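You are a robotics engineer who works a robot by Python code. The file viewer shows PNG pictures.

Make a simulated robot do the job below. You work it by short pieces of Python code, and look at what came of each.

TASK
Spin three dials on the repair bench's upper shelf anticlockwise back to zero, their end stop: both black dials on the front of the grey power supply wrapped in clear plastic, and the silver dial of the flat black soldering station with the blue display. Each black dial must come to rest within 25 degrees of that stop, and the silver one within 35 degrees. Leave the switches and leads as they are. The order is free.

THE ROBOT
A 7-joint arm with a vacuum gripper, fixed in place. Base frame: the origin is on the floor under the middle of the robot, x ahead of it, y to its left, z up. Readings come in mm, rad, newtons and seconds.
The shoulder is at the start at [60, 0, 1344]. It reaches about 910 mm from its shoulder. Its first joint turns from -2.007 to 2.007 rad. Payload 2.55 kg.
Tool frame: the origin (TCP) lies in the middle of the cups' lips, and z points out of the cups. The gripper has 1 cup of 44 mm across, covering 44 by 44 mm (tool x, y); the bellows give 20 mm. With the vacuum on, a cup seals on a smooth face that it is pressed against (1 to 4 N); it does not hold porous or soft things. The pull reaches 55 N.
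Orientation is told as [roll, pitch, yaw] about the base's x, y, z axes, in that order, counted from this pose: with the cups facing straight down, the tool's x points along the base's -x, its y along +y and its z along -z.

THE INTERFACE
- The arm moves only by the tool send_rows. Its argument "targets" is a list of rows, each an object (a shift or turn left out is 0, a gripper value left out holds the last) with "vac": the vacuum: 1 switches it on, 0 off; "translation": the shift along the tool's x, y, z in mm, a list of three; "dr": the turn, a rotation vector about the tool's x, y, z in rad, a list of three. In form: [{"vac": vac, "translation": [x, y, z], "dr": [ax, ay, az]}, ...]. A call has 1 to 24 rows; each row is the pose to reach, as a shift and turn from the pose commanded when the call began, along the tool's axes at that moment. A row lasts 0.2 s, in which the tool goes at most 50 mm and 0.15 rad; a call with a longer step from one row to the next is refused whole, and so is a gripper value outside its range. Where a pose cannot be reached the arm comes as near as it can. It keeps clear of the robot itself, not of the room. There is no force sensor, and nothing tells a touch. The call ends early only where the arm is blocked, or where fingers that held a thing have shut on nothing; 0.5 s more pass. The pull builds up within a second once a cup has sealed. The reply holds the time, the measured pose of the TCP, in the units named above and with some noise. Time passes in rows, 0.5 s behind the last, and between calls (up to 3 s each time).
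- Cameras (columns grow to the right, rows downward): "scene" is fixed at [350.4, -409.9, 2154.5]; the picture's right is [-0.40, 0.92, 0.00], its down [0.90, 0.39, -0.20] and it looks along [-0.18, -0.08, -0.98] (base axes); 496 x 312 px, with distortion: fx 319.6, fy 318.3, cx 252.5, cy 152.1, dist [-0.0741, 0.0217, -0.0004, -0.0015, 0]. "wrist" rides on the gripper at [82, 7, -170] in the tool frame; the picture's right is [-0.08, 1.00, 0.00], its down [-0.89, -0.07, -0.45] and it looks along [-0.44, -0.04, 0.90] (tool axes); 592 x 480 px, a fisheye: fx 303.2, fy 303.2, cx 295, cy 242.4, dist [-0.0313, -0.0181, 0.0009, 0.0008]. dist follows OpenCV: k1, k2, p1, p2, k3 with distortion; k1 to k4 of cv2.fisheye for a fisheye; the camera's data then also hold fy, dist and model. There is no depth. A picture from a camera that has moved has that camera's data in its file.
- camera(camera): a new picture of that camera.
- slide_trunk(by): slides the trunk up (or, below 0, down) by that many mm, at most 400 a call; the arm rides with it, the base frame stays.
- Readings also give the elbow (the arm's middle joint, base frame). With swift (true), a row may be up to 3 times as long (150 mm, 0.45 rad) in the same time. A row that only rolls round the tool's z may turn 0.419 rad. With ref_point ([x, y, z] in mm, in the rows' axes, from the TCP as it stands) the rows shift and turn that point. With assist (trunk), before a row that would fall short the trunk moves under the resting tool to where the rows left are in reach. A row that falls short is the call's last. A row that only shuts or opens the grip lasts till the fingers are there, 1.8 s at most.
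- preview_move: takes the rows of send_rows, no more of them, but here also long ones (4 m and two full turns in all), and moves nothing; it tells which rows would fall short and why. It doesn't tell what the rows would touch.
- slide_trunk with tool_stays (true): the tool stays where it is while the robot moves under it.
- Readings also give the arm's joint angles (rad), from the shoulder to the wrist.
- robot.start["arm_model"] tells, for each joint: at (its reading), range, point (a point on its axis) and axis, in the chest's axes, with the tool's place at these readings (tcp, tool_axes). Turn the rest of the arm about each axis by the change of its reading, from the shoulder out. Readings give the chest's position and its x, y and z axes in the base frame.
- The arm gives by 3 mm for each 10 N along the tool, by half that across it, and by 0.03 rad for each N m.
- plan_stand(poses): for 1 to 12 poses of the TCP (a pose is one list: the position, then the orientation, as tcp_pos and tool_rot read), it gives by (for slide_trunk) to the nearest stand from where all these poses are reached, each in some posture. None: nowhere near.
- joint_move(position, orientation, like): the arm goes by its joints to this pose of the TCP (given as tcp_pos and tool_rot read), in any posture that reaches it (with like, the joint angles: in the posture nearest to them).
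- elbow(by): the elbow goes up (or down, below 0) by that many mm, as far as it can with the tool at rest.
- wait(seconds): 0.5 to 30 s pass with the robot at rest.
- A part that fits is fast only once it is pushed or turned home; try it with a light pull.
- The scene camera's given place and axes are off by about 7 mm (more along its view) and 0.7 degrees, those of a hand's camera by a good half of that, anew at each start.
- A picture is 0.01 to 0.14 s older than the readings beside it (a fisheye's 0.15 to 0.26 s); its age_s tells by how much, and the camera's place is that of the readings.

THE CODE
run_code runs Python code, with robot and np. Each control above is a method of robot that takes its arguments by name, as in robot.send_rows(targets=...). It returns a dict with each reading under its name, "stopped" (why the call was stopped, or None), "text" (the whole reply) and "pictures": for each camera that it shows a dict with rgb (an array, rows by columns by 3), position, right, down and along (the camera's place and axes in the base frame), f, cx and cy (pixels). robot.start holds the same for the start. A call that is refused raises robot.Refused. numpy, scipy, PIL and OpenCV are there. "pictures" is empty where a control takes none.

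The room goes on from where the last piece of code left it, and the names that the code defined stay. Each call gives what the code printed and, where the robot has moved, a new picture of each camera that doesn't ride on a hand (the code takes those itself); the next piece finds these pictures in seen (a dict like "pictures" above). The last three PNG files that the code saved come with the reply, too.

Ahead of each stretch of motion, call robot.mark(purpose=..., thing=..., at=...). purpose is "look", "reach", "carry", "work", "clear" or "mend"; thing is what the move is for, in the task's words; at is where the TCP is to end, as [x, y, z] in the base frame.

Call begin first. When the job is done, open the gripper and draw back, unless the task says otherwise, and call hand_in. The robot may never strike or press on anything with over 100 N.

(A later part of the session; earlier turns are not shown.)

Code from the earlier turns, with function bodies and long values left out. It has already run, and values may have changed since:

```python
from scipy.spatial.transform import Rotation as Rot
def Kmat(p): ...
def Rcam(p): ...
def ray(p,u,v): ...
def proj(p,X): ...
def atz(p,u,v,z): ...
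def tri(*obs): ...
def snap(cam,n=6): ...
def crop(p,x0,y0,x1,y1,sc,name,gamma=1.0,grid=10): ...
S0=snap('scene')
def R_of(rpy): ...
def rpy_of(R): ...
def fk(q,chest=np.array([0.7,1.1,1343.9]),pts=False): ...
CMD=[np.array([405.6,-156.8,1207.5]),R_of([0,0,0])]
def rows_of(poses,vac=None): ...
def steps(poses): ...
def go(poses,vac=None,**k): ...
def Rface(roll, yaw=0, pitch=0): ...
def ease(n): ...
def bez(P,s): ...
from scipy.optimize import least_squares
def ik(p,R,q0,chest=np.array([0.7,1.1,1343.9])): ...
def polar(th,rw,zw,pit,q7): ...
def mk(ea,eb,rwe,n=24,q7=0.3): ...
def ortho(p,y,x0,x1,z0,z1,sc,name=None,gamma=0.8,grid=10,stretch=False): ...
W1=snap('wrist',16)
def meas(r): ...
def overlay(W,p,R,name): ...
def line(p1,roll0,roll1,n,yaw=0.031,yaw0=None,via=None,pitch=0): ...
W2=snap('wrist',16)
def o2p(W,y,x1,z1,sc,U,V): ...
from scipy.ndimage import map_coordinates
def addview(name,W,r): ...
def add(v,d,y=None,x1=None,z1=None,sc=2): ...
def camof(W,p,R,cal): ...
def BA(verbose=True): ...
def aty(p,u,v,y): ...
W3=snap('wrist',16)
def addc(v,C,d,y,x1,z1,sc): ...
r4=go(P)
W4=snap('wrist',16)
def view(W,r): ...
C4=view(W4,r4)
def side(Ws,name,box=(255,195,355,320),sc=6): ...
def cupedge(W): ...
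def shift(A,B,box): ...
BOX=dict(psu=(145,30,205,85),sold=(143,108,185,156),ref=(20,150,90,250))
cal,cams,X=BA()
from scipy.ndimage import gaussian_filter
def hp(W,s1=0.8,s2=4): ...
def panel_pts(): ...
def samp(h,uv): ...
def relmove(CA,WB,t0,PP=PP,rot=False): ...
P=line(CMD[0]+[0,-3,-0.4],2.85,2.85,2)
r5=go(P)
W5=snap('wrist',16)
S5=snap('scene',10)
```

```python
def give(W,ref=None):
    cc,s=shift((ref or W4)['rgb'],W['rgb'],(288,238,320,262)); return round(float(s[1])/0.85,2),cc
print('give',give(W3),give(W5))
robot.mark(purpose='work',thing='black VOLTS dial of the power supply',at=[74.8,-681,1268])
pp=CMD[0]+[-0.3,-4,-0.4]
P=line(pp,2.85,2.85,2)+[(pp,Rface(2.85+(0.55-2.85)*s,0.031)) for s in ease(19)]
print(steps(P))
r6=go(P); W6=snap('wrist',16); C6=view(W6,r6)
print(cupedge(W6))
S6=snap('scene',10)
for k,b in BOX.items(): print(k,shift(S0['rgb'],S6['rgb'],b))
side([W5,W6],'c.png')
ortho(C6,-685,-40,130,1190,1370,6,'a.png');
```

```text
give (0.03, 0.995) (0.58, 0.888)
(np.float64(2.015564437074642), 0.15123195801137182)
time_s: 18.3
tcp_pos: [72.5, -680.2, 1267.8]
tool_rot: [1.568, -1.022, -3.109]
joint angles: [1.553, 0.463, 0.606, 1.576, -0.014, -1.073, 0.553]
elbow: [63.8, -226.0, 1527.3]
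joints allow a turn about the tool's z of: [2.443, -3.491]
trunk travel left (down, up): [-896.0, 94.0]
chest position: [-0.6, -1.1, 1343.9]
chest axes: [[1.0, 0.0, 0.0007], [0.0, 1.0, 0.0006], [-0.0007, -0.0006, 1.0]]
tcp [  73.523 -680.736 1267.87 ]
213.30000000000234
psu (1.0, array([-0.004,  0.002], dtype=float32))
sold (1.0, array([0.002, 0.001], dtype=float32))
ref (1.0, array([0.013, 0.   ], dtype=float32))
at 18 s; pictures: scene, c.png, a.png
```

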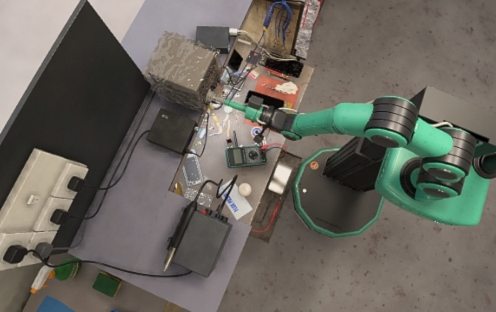

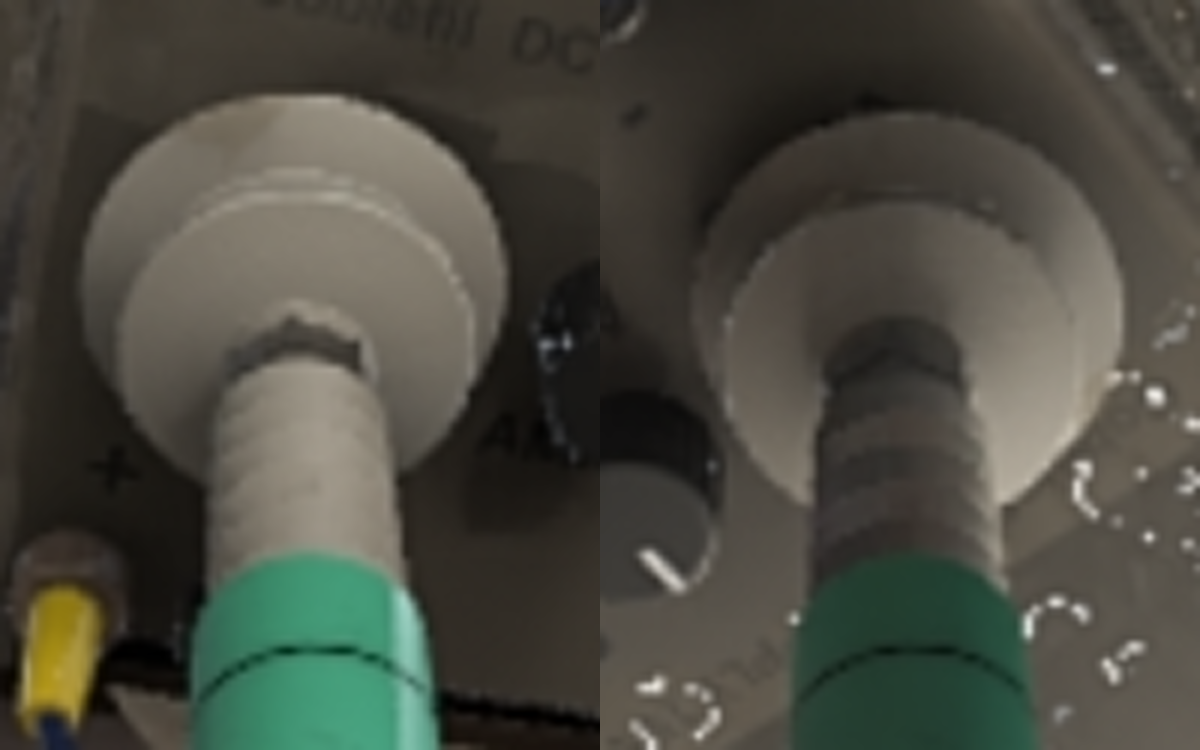

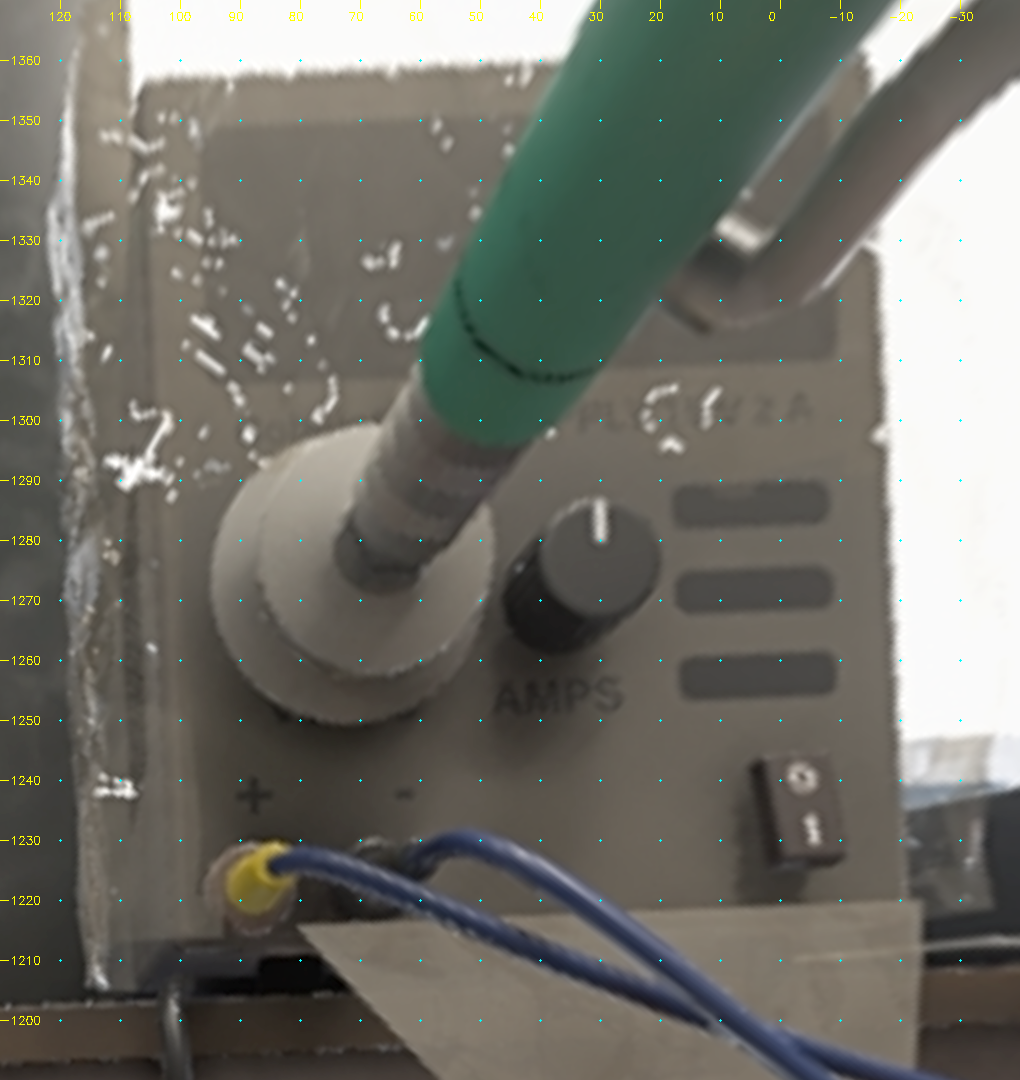

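```python
print([W['age_s'] for W in (W1,W2,W3,W4,W5,W6)])
W6b=snap('wrist',16); C6b=view(W6b,r6); print(W6b['age_s'],W6b['position'],W6['position'],W6b['right'],W6['right'])
print(shift(W6['rgb'],W6b['rgb'],(150,100,260,300)))
ortho(C6b,-685,-40,130,1190,1370,6,'a.png');
side([W4,W6b],'c.png')
```

```text
[0.205, 0.203, 0.224, 0.202, 0.216, 0.213]
tcp [  73.523 -680.736 1267.87 ]
0.213 [ 118.2 -510.  1201.4] [ 118.2 -510.  1201.4] [0.81  0.022 0.586] [0.81  0.022 0.586]
(1.0, array([-0.001,  0.   ], dtype=float32))
at 18 s; pictures: a.png, c.png
```

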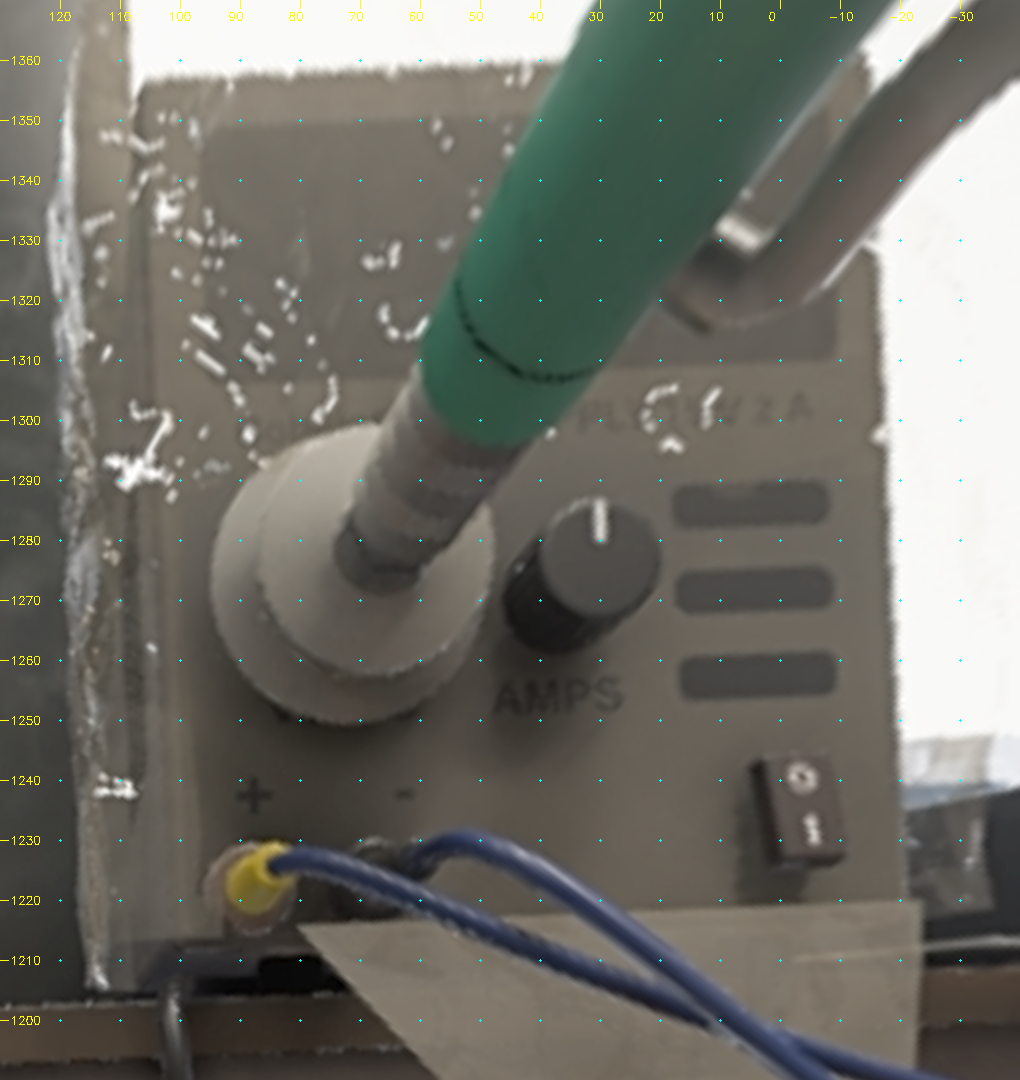

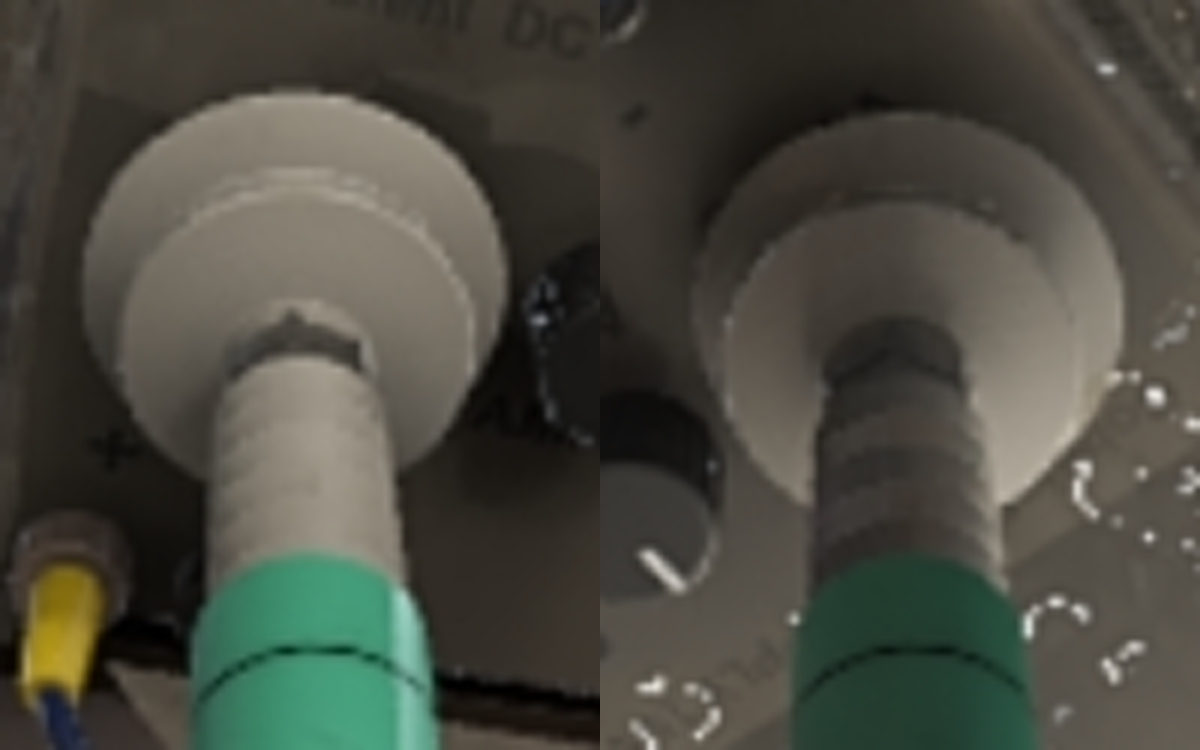

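```python
def hop(p1,roll0,roll1,n,back=-650,yaw=0.031):
    p0=CMD[0].copy();p1=np.array(p1,float);P=[]
    for s in ease(n):
        u=np.clip((s-0.22)/0.56,0,1); u=u*u*(3-2*u)
        p=p0+(p1-p0)*u; yb=p0[1]+(p1[1]-p0[1])*s
        p[1]=yb+(back-(p0[1]+p1[1])/2)*np.sin(np.pi*s)
        w=np.clip((s-0.15)/0.7,0,1)
        P.append((p,Rface(roll0+(roll1-roll0)*w,yaw)))
    return P
OFF=np.array([-0.7,-1.2,0.6])
tg=np.array([38.3,-681.5,1268.2])
P=hop(tg-OFF,0.55,0.55,11,back=-648)
for p,R in P: print(p)
robot.mark(purpose='reach',thing='black AMPS dial of the power supply',at=tg.tolist())
r7=go(P); W7=snap('wrist',16); C7=view(W7,r7)
print(cupedge(W7))
side([W6,W7],'c.png')
ortho(C7,-670,-40,130,1190,1370,6,'a.png');
```

```text
[  75.2   -673.854 1266.6  ]
[  75.2   -666.527 1266.6  ]
[  75.18  -658.764 1266.601]
[  71.43  -652.202 1266.704]
[  62.525 -648.46  1266.95 ]
[  51.675 -648.551 1267.25 ]
[  42.77  -652.471 1267.496]
[  39.02  -659.199 1267.599]
[  39.    -667.112 1267.6  ]
[  39.    -674.563 1267.6  ]
[  39.  -680.3 1267.6]
time_s: 20.7
tcp_pos: [38.6, -681.2, 1268.6]
tool_rot: [1.568, -1.017, -3.112]
joint angles: [1.642, 0.463, 0.606, 1.569, -0.113, -1.068, 0.604]
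elbow: [43.7, -226.1, 1531.0]
joints allow a turn about the tool's z of: [2.269, -3.491]
trunk travel left (down, up): [-896.0, 94.0]
chest position: [-0.7, -1.1, 1343.9]
chest axes: [[1.0, 0.0, 0.0008], [0.0, 1.0, 0.0006], [-0.0008, -0.0006, 1.0]]
tcp [  38.378 -681.444 1269.604]
210.4500000000017
at 21 s; pictures: scene, c.png, a.png
```

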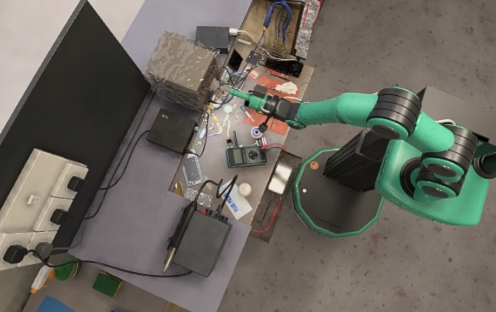

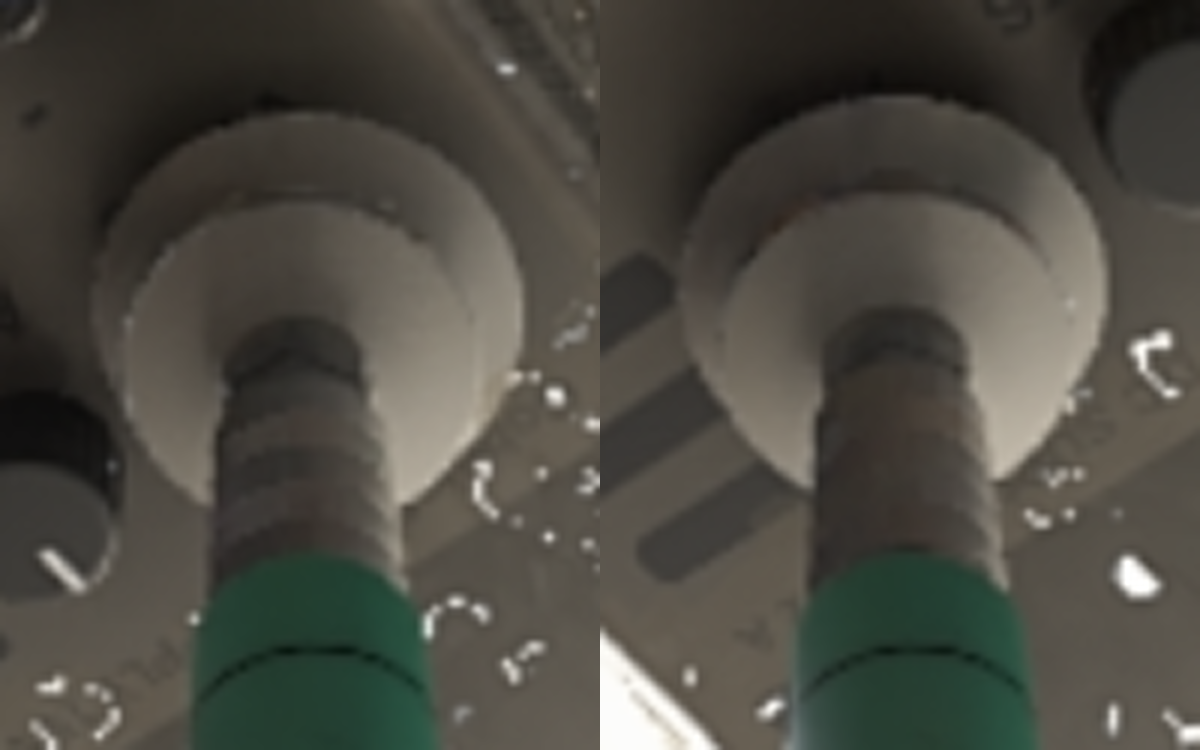

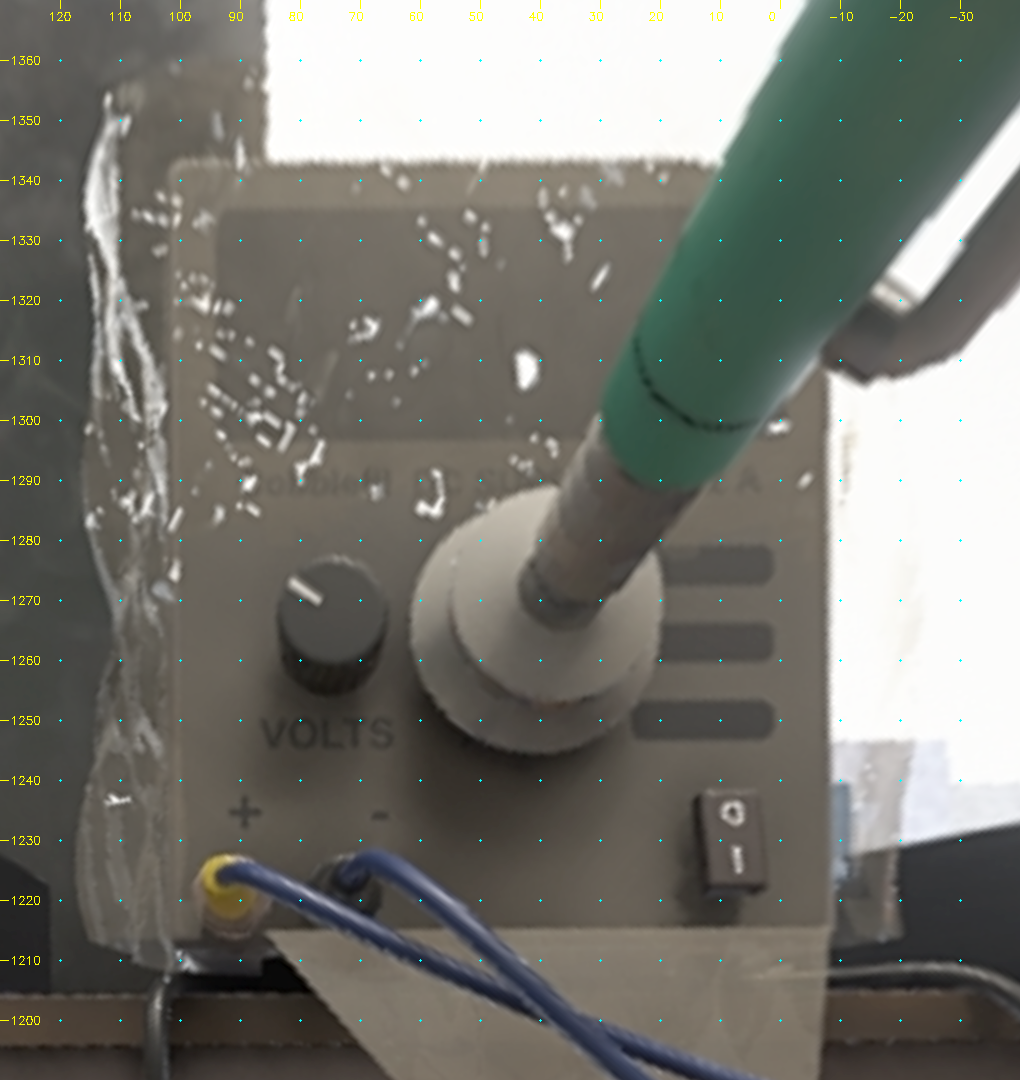

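```python
robot.mark(purpose='reach',thing='black AMPS dial of the power supply',at=tg.tolist())
r8=go([tuple(CMD)]*4,vac=1); W8=snap('wrist',16); C8=view(W8,r8)
print({k:v for k,v in r8.items() if k not in('pictures','text')})
print(cupedge(W8))
side([W7,W8],'c.png')
S8=snap('scene',10)
for k,b in BOX.items(): print(k,shift(S0['rgb'],S8['rgb'],b))
ortho(C8,-670,-40,130,1190,1370,6,'a.png');
```

```text
time_s: 22.1
tcp_pos: [37.7, -681.4, 1269.5]
tool_rot: [1.567, -1.019, -3.109]
joint angles: [1.641, 0.464, 0.604, 1.567, -0.112, -1.066, 0.606]
elbow: [43.7, -226.1, 1531.0]
joints allow a turn about the tool's z of: [2.269, -3.491]
trunk travel left (down, up): [-896.0, 94.0]
chest position: [-0.8, -1.1, 1343.9]
chest axes: [[1.0, 0.0, 0.0009], [0.0, 1.0, 0.0006], [-0.0009, -0.0006, 1.0]]
tcp [  38.117 -681.885 1269.34 ]
{'stopped': None, 'time_s': 22.1, 'tcp_pos': [37.7, -681.4, 1269.5], 'tool_rot': [1.567, -1.019, -3.109], 'joint angles': [1.641, 0.464, 0.604, 1.567, -0.112, -1.066, 0.606], 'elbow': [43.7, -226.1, 1531.0], "joints allow a turn about the tool's z of": [2.269, -3.491], 'trunk travel left (down, up)': [-896.0, 94.0], 'chest position': [-0.8, -1.1, 1343.9], 'chest axes': [[1.0, 0.0, 0.0009], [0.0, 1.0, 0.0006], [-0.0009, -0.0006, 1.0]]}
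213.1000000000023
psu (1.0, array([-0.   , -0.003], dtype=float32))
sold (1.0, array([ 0.001, -0.003], dtype=float32))
ref (1.0, array([ 0.013, -0.003], dtype=float32))
at 22 s; pictures: scene, c.png, a.png
```

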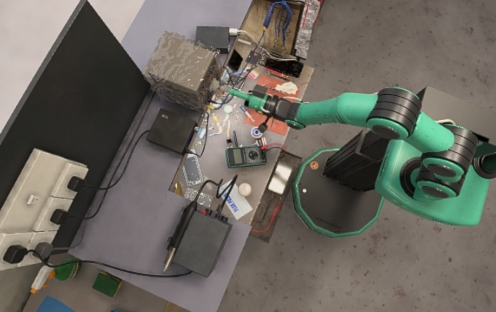

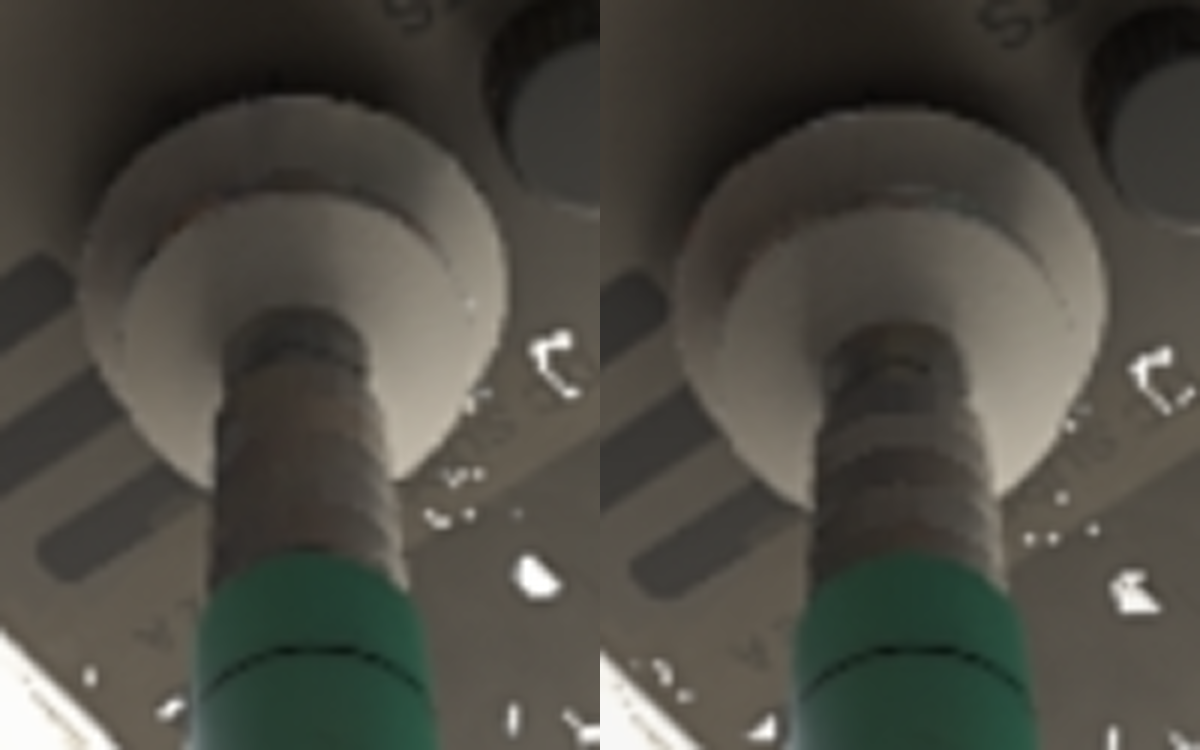

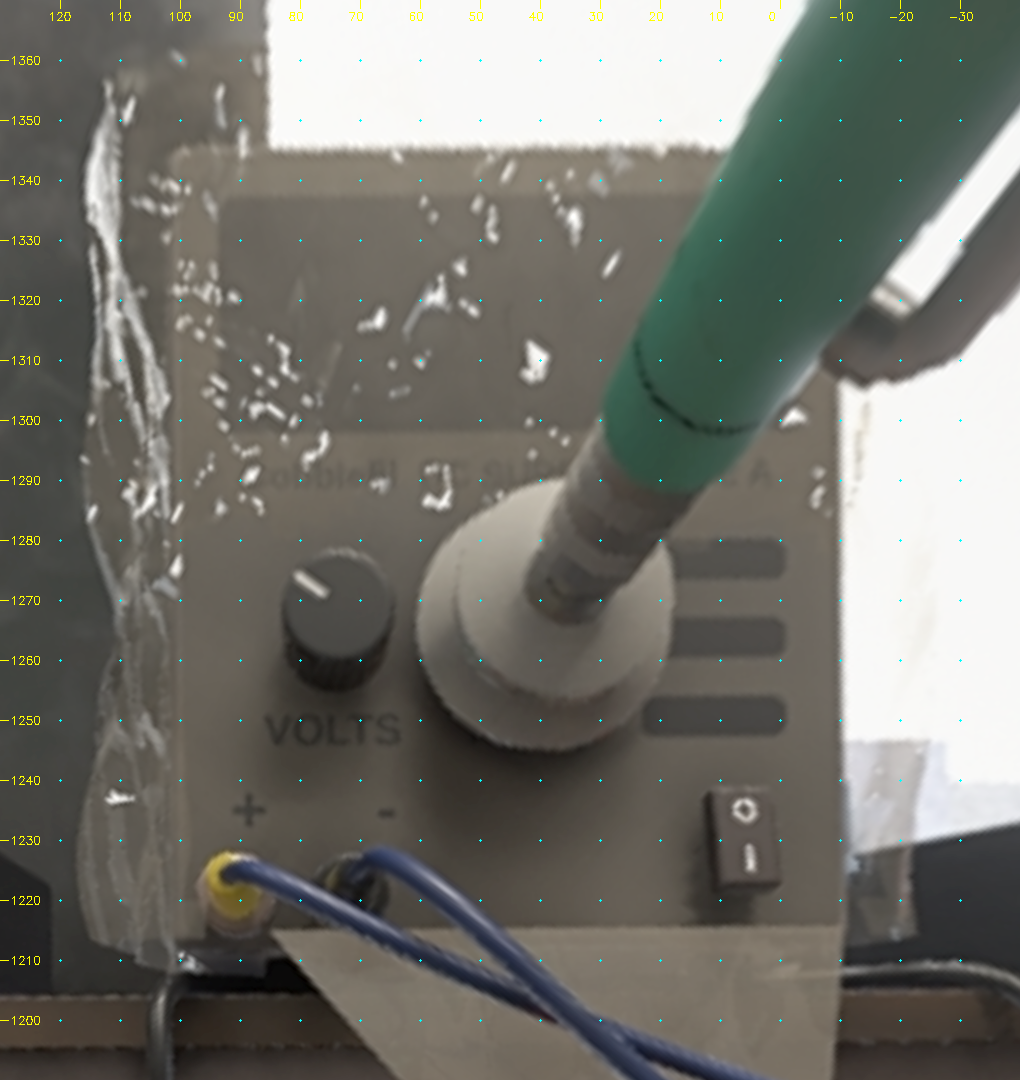

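```python
robot.mark(purpose='work',thing='black AMPS dial of the power supply',at=[38.5,-692.5,1268.3])
pp=CMD[0]+[0.3,-11,-0.6]
r9=go(line(pp,0.55,0.55,4)+[(pp,Rface(0.55,0.031))]); W9=snap('wrist',16); C9=view(W9,r9)
print(fk(r9['joint angles'],np.array([0,0,1343.9]))[0]-CMD[0])
print(cupedge(W9))
side([W8,W9],'c.png')
S9=snap('scene',10)
for k,b in BOX.items(): print(k,shift(S0['rgb'],S9['rgb'],b))
ortho(C9,-670,-40,130,1190,1370,6,'a.png');
def rect(x0,x1,z0,z1,y=-685.5):
    xx,zz=np.meshgrid(np.arange(x0,x1,.6),np.arange(z0,z1,.6)); return np.c_[xx.ravel(),np.full(xx.size,y),zz.ravel()]
PL=np.vstack([rect(62,95,1233,1256),rect(-12,8,1248,1275),rect(66,82,1264,1276,-669.5)])
print(relmove(C8,W9,[0.3,-9,-0.5],PL),relmove(C8,W9,[0.3,-9,-0.5],PL,True))
```

```text
time_s: 23.2
tcp_pos: [37.1, -691.2, 1267.8]
tool_rot: [1.569, -1.019, -3.11]
joint angles: [1.639, 0.49, 0.592, 1.534, -0.11, -1.045, 0.606]
elbow: [44.7, -231.3, 1522.4]
joints allow a turn about the tool's z of: [2.269, -3.491]
trunk travel left (down, up): [-896.0, 94.0]
chest position: [-1.3, -0.4, 1344.7]
chest axes: [[1.0, 0.0, 0.0009], [0.0, 1.0, 0.0], [-0.0009, 0.0, 1.0]]
tcp [  37.017 -691.117 1268.754]
[-0.955  0.02   0.799]
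217.30000000000325
psu (1.0, array([-0.008, -0.001], dtype=float32))
sold (0.999, array([ 0.003, -0.001], dtype=float32))
ref (1.0, array([ 0.011, -0.   ], dtype=float32))
(array([ 0.186, -7.053, -0.031]), np.float64(0.13270147899663473)) (array([-0.166, -7.096, -0.589, -0.314,  0.036,  0.205]), np.float64(0.13129729266418913))
at 23 s; pictures: scene, c.png, a.png
```

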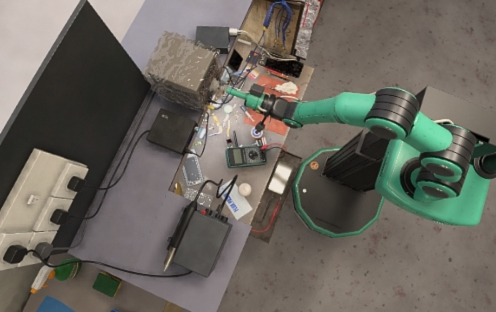

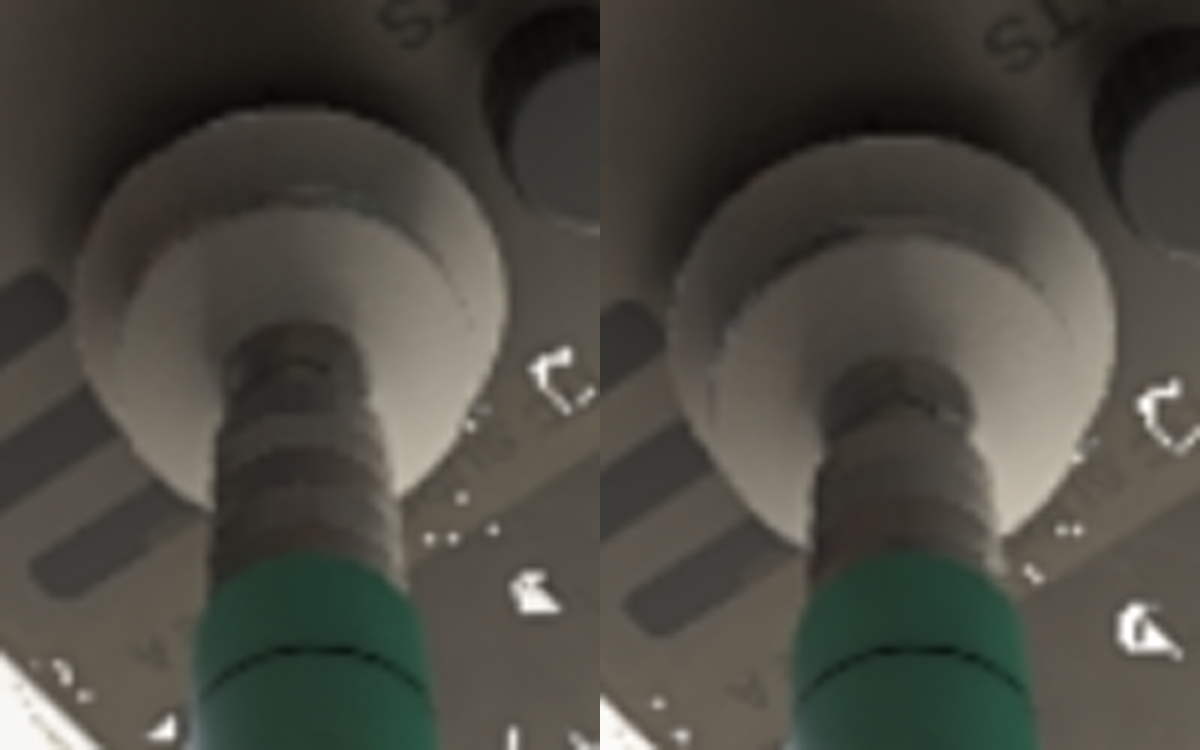

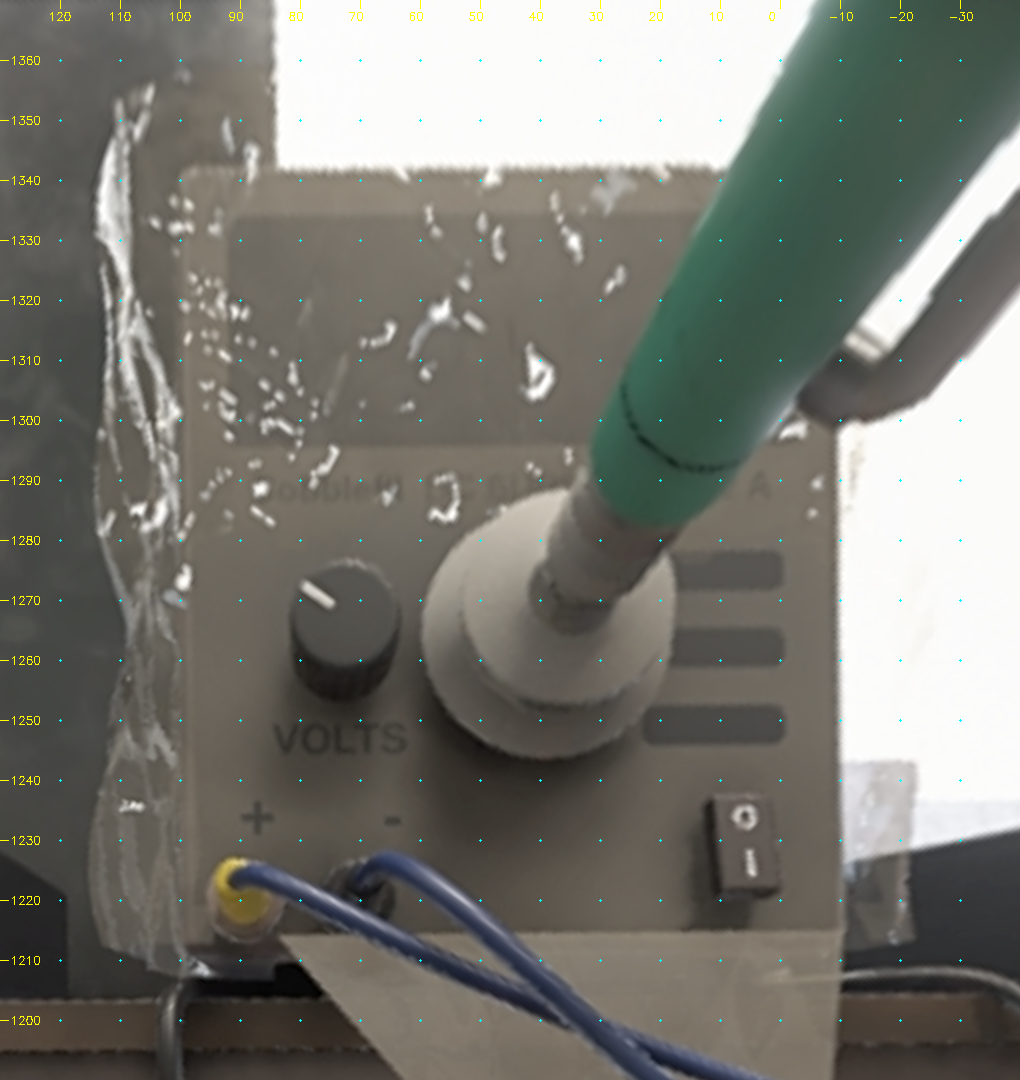

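```python
for uv,z in [((222,103),1220),((235,89),1180),((246,72),1150)]: print('lead',atz(S0,*uv,z))
robot.mark(purpose='work',thing='black AMPS dial of the power supply',at=[38.5,-692.5,1268.3])
pp=CMD[0].copy()
def roll(a,b,n,yaw=0.031): return [(CMD[0].copy(),Rface(a+(b-a)*s,yaw)) for s in ease(n)]
P=roll(0.55,-1.55,14); print(steps(P))
r10=go(P); W10=snap('wrist',16); C10=view(W10,r10)
def rerr(r): return Rot.from_matrix(CMD[1].T@meas(r)[1]).as_rotvec()
print(rerr(r10),cupedge(W10))
side([W9,W10],'c.png')
S=snap('scene',10)
for k,b in BOX.items(): print(k,shift(S0['rgb'],S['rgb'],b))
ortho(C10,-670,-40,130,1190,1370,6,'a.png');
```

```text
lead [  73.944 -632.487 1220.   ]
lead [   1.487 -623.371 1180.   ]
lead [ -80.556 -621.037 1150.   ]
(np.float64(0.0), 0.18673469387755107)
time_s: 26.4
tcp_pos: [39.4, -690.6, 1268.4]
tool_rot: [-1.572, -0.021, 0.032]
joint angles: [1.637, 0.471, 0.639, 1.499, -0.11, -1.044, -1.492]
elbow: [44.1, -224.3, 1524.7]
joints allow a turn about the tool's z of: [4.363, -1.396]
trunk travel left (down, up): [-896.0, 94.0]
chest position: [-0.6, -0.9, 1345.5]
chest axes: [[1.0, 0.0001, 0.0004], [-0.0001, 1.0, 0.0], [-0.0004, 0.0, 1.0]]
tcp [  39.617 -690.885 1268.686]
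[ 0.001 -0.001  0.   ] 218.15000000000344
psu (0.999, array([-0.012, -0.011], dtype=float32))
sold (1.0, array([-0.001, -0.   ], dtype=float32))
ref (1.0, array([0.01 , 0.002], dtype=float32))
at 26 s; pictures: scene, c.png, a.png
```

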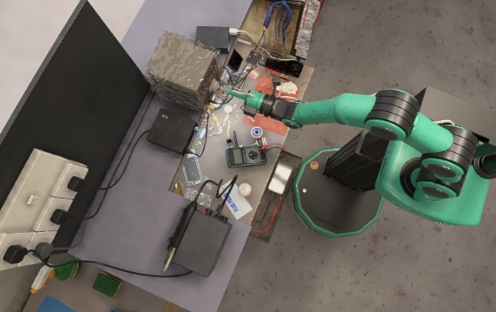

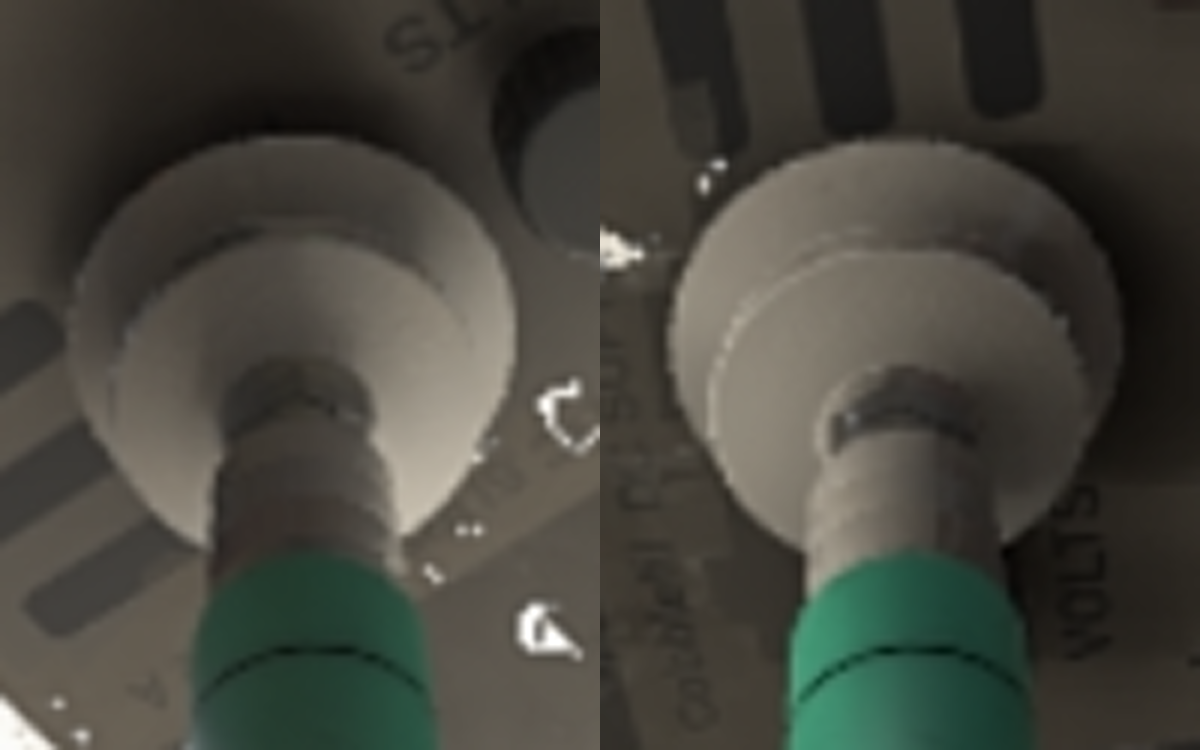

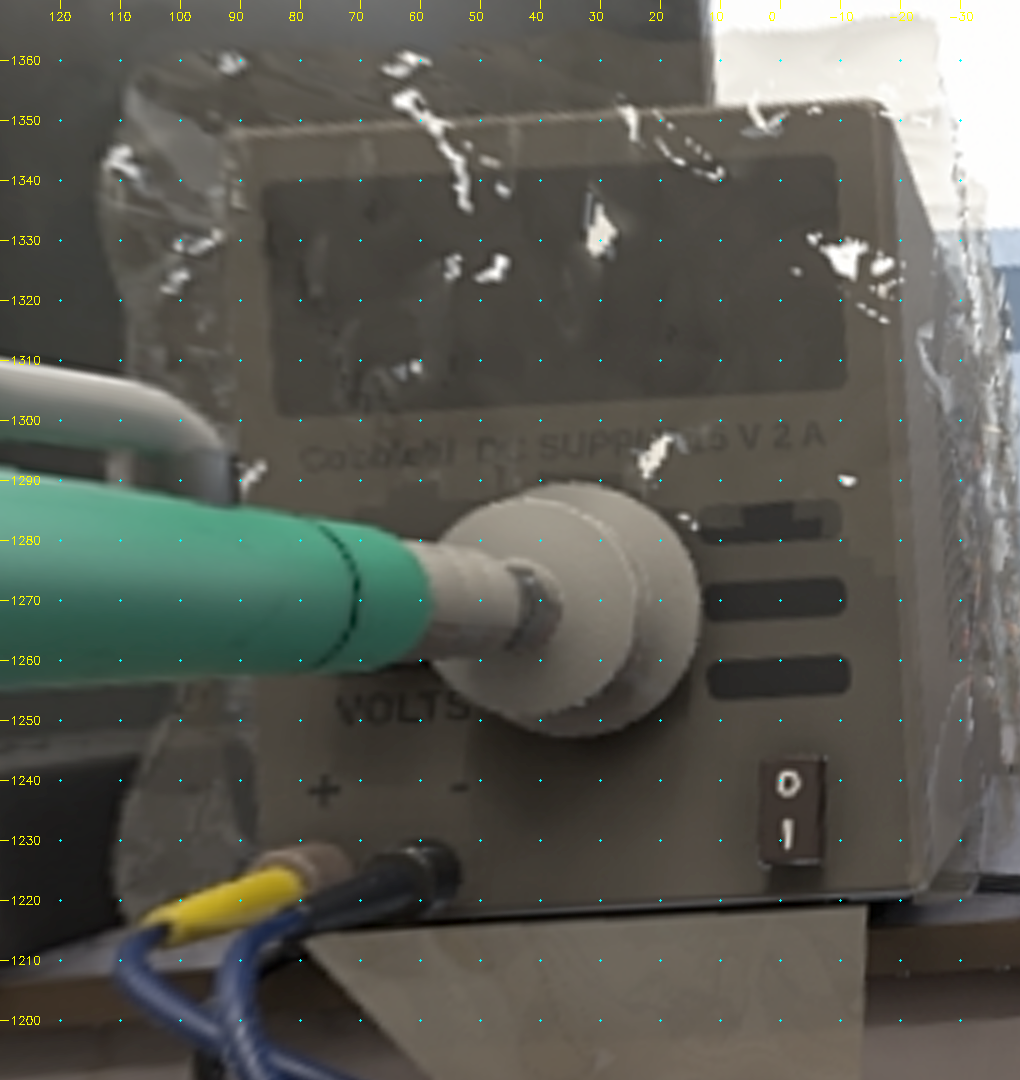

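```python
cur=-1.55
for nxt in (-2.15,-2.7):
    rr=go(roll(cur,nxt,4)); cur=nxt
    S=snap('scene',4); sh=shift(S0['rgb'],S['rgb'],BOX['psu']); e=rerr(rr); print(e,sh)
    if abs(e[2])>0.012 or np.abs(sh[1]).max()>0.3: break
r11=rr; W11=snap('wrist',16); C11=view(W11,r11)
side([W10,W11],'c.png')
ortho(C11,-670,-40,130,1190,1370,6,'a.png');
```

```text
time_s: 27.6
tcp_pos: [39.3, -690.2, 1267.9]
tool_rot: [-1.573, 0.575, 0.034]
joint angles: [1.642, 0.461, 0.651, 1.492, -0.126, -1.038, -2.082]
elbow: [45.5, -228.0, 1520.7]
joints allow a turn about the tool's z of: [5.061, -0.873]
trunk travel left (down, up): [-896.0, 94.0]
chest position: [-0.7, -0.2, 1344.9]
chest axes: [[1.0, 0.0, 0.0008], [0.0, 1.0, 0.0001], [-0.0008, -0.0001, 1.0]]
[ 0.004 -0.003  0.004] (0.999, array([-0.015, -0.012], dtype=float32))
time_s: 28.8
tcp_pos: [39.1, -690.5, 1268.4]
tool_rot: [-1.575, 1.124, 0.033]
joint angles: [1.642, 0.456, 0.663, 1.482, -0.126, -1.037, -2.632]
elbow: [41.8, -224.3, 1523.9]
joints allow a turn about the tool's z of: [5.585, -0.349]
trunk travel left (down, up): [-896.0, 94.0]
chest position: [-0.9, -0.1, 1344.9]
chest axes: [[1.0, -0.0001, 0.0009], [0.0001, 1.0, 0.0], [-0.0009, 0.0, 1.0]]
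[ 0.006 -0.001  0.005] (0.999, array([-0.021, -0.013], dtype=float32))
tcp [  39.191 -690.631 1269.33 ]
at 29 s; pictures: scene, c.png, a.png
```

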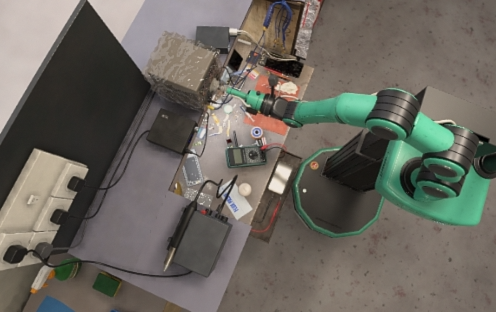

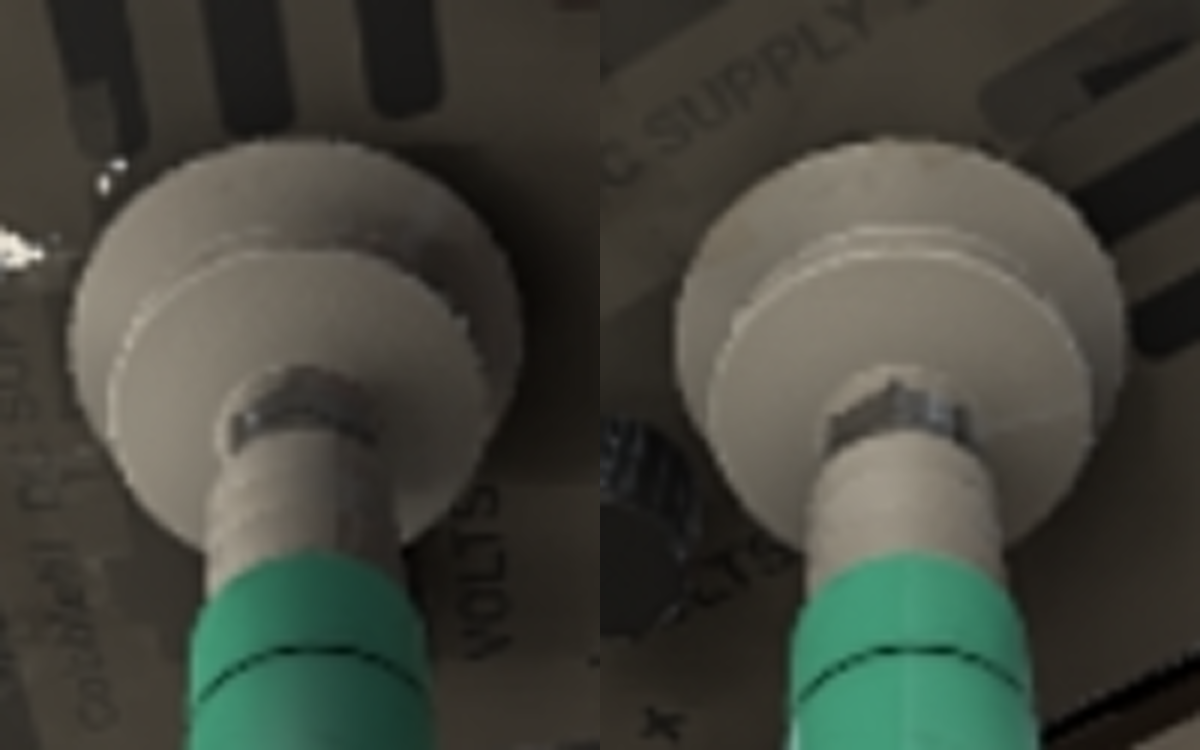

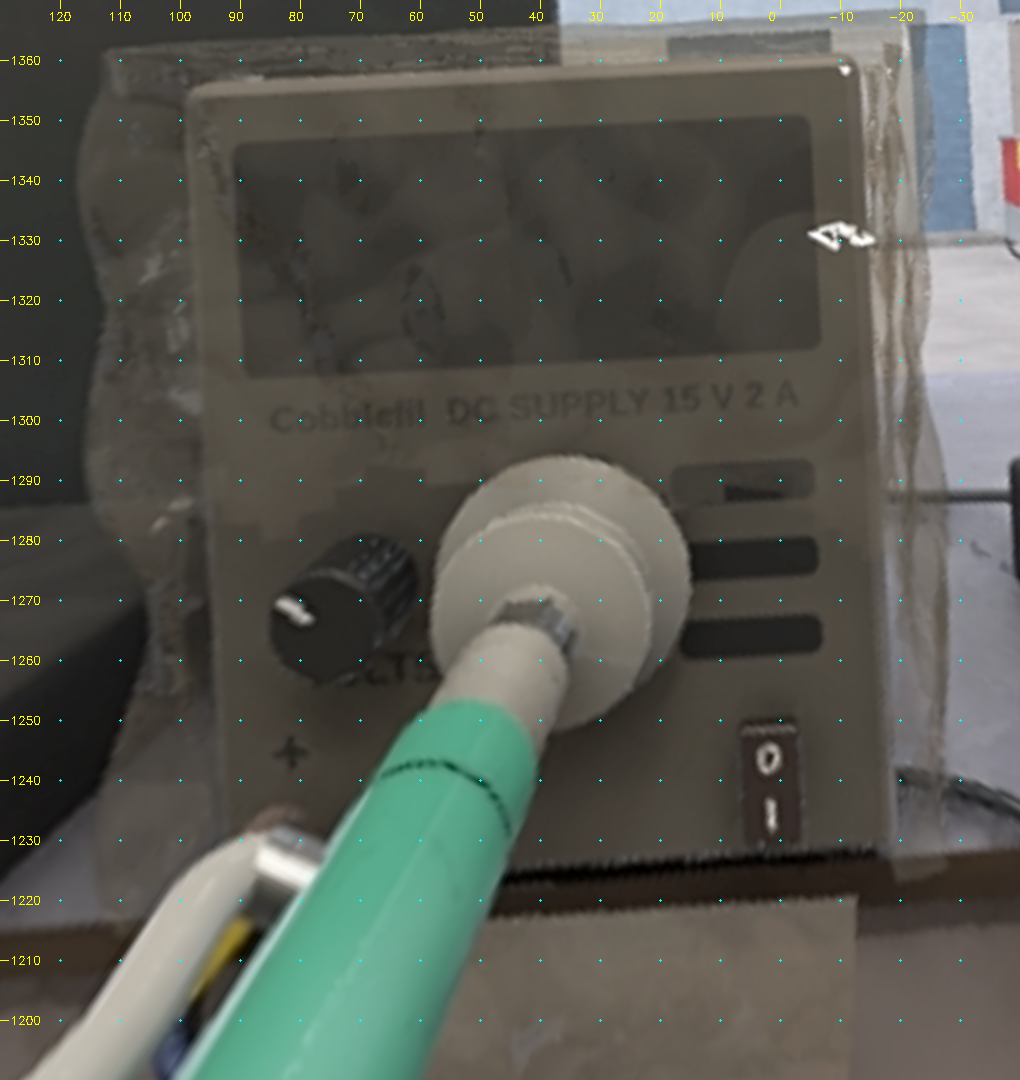

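```python
def off_and_over(p1,roll0,roll1,n,yaw=0.031,yaw1=None,yfree=-664,via=None):
    p0=CMD[0].copy(); ax=CMD[1][:,2]; d=(p0[1]-yfree)/ax[1]; yaw1=yaw if yaw1 is None else yaw1
    P=[(p0-ax*d*s,Rface(roll0,yaw)) for s in (0.0,0.2,0.6,1.0)]
    pf=P[-1][0]; p1=np.array(p1,float)
    via=via or [pf+[0,22,0],p1+[0,18,0]]
    for i in range(1,n+1):
        s=i/n; P.append((bez([pf]+via+[p1],s),Rface(roll0+(roll1-roll0)*s,yaw+(yaw1-yaw)*s)))
    return P
tg=np.array([74.3,-660,1268.0])
P=off_and_over(tg-OFF,-2.7,0.0,19); P.append(P[-1]); print(steps(P),len(P))
robot.mark(purpose='reach',thing='black VOLTS dial of the power supply',at=tg.tolist())
r12=go(P,vac=0); W12=snap('wrist',16); C12=view(W12,r12)
ortho(C12,-670,-40,130,1190,1370,6,'a.png');
```

```text
(np.float64(10.925249161831642), 0.14210526315789498) 24
time_s: 34.0
tcp_pos: [75.6, -661.2, 1269.7]
tool_rot: [1.358, -1.566, -2.902]
joint angles: [1.548, 0.368, 0.698, 1.604, -0.007, -1.1, 0.007]
elbow: [63.2, -211.8, 1533.5]
joints allow a turn about the tool's z of: [2.967, -2.967]
trunk travel left (down, up): [-896.0, 94.0]
chest position: [-1.0, -1.3, 1343.7]
chest axes: [[1.0, 0.0, 0.0006], [0.0, 1.0, 0.0007], [-0.0006, -0.0007, 1.0]]
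tcp [  75.618 -660.529 1269.154]
at 34 s; pictures: scene, a.png
```

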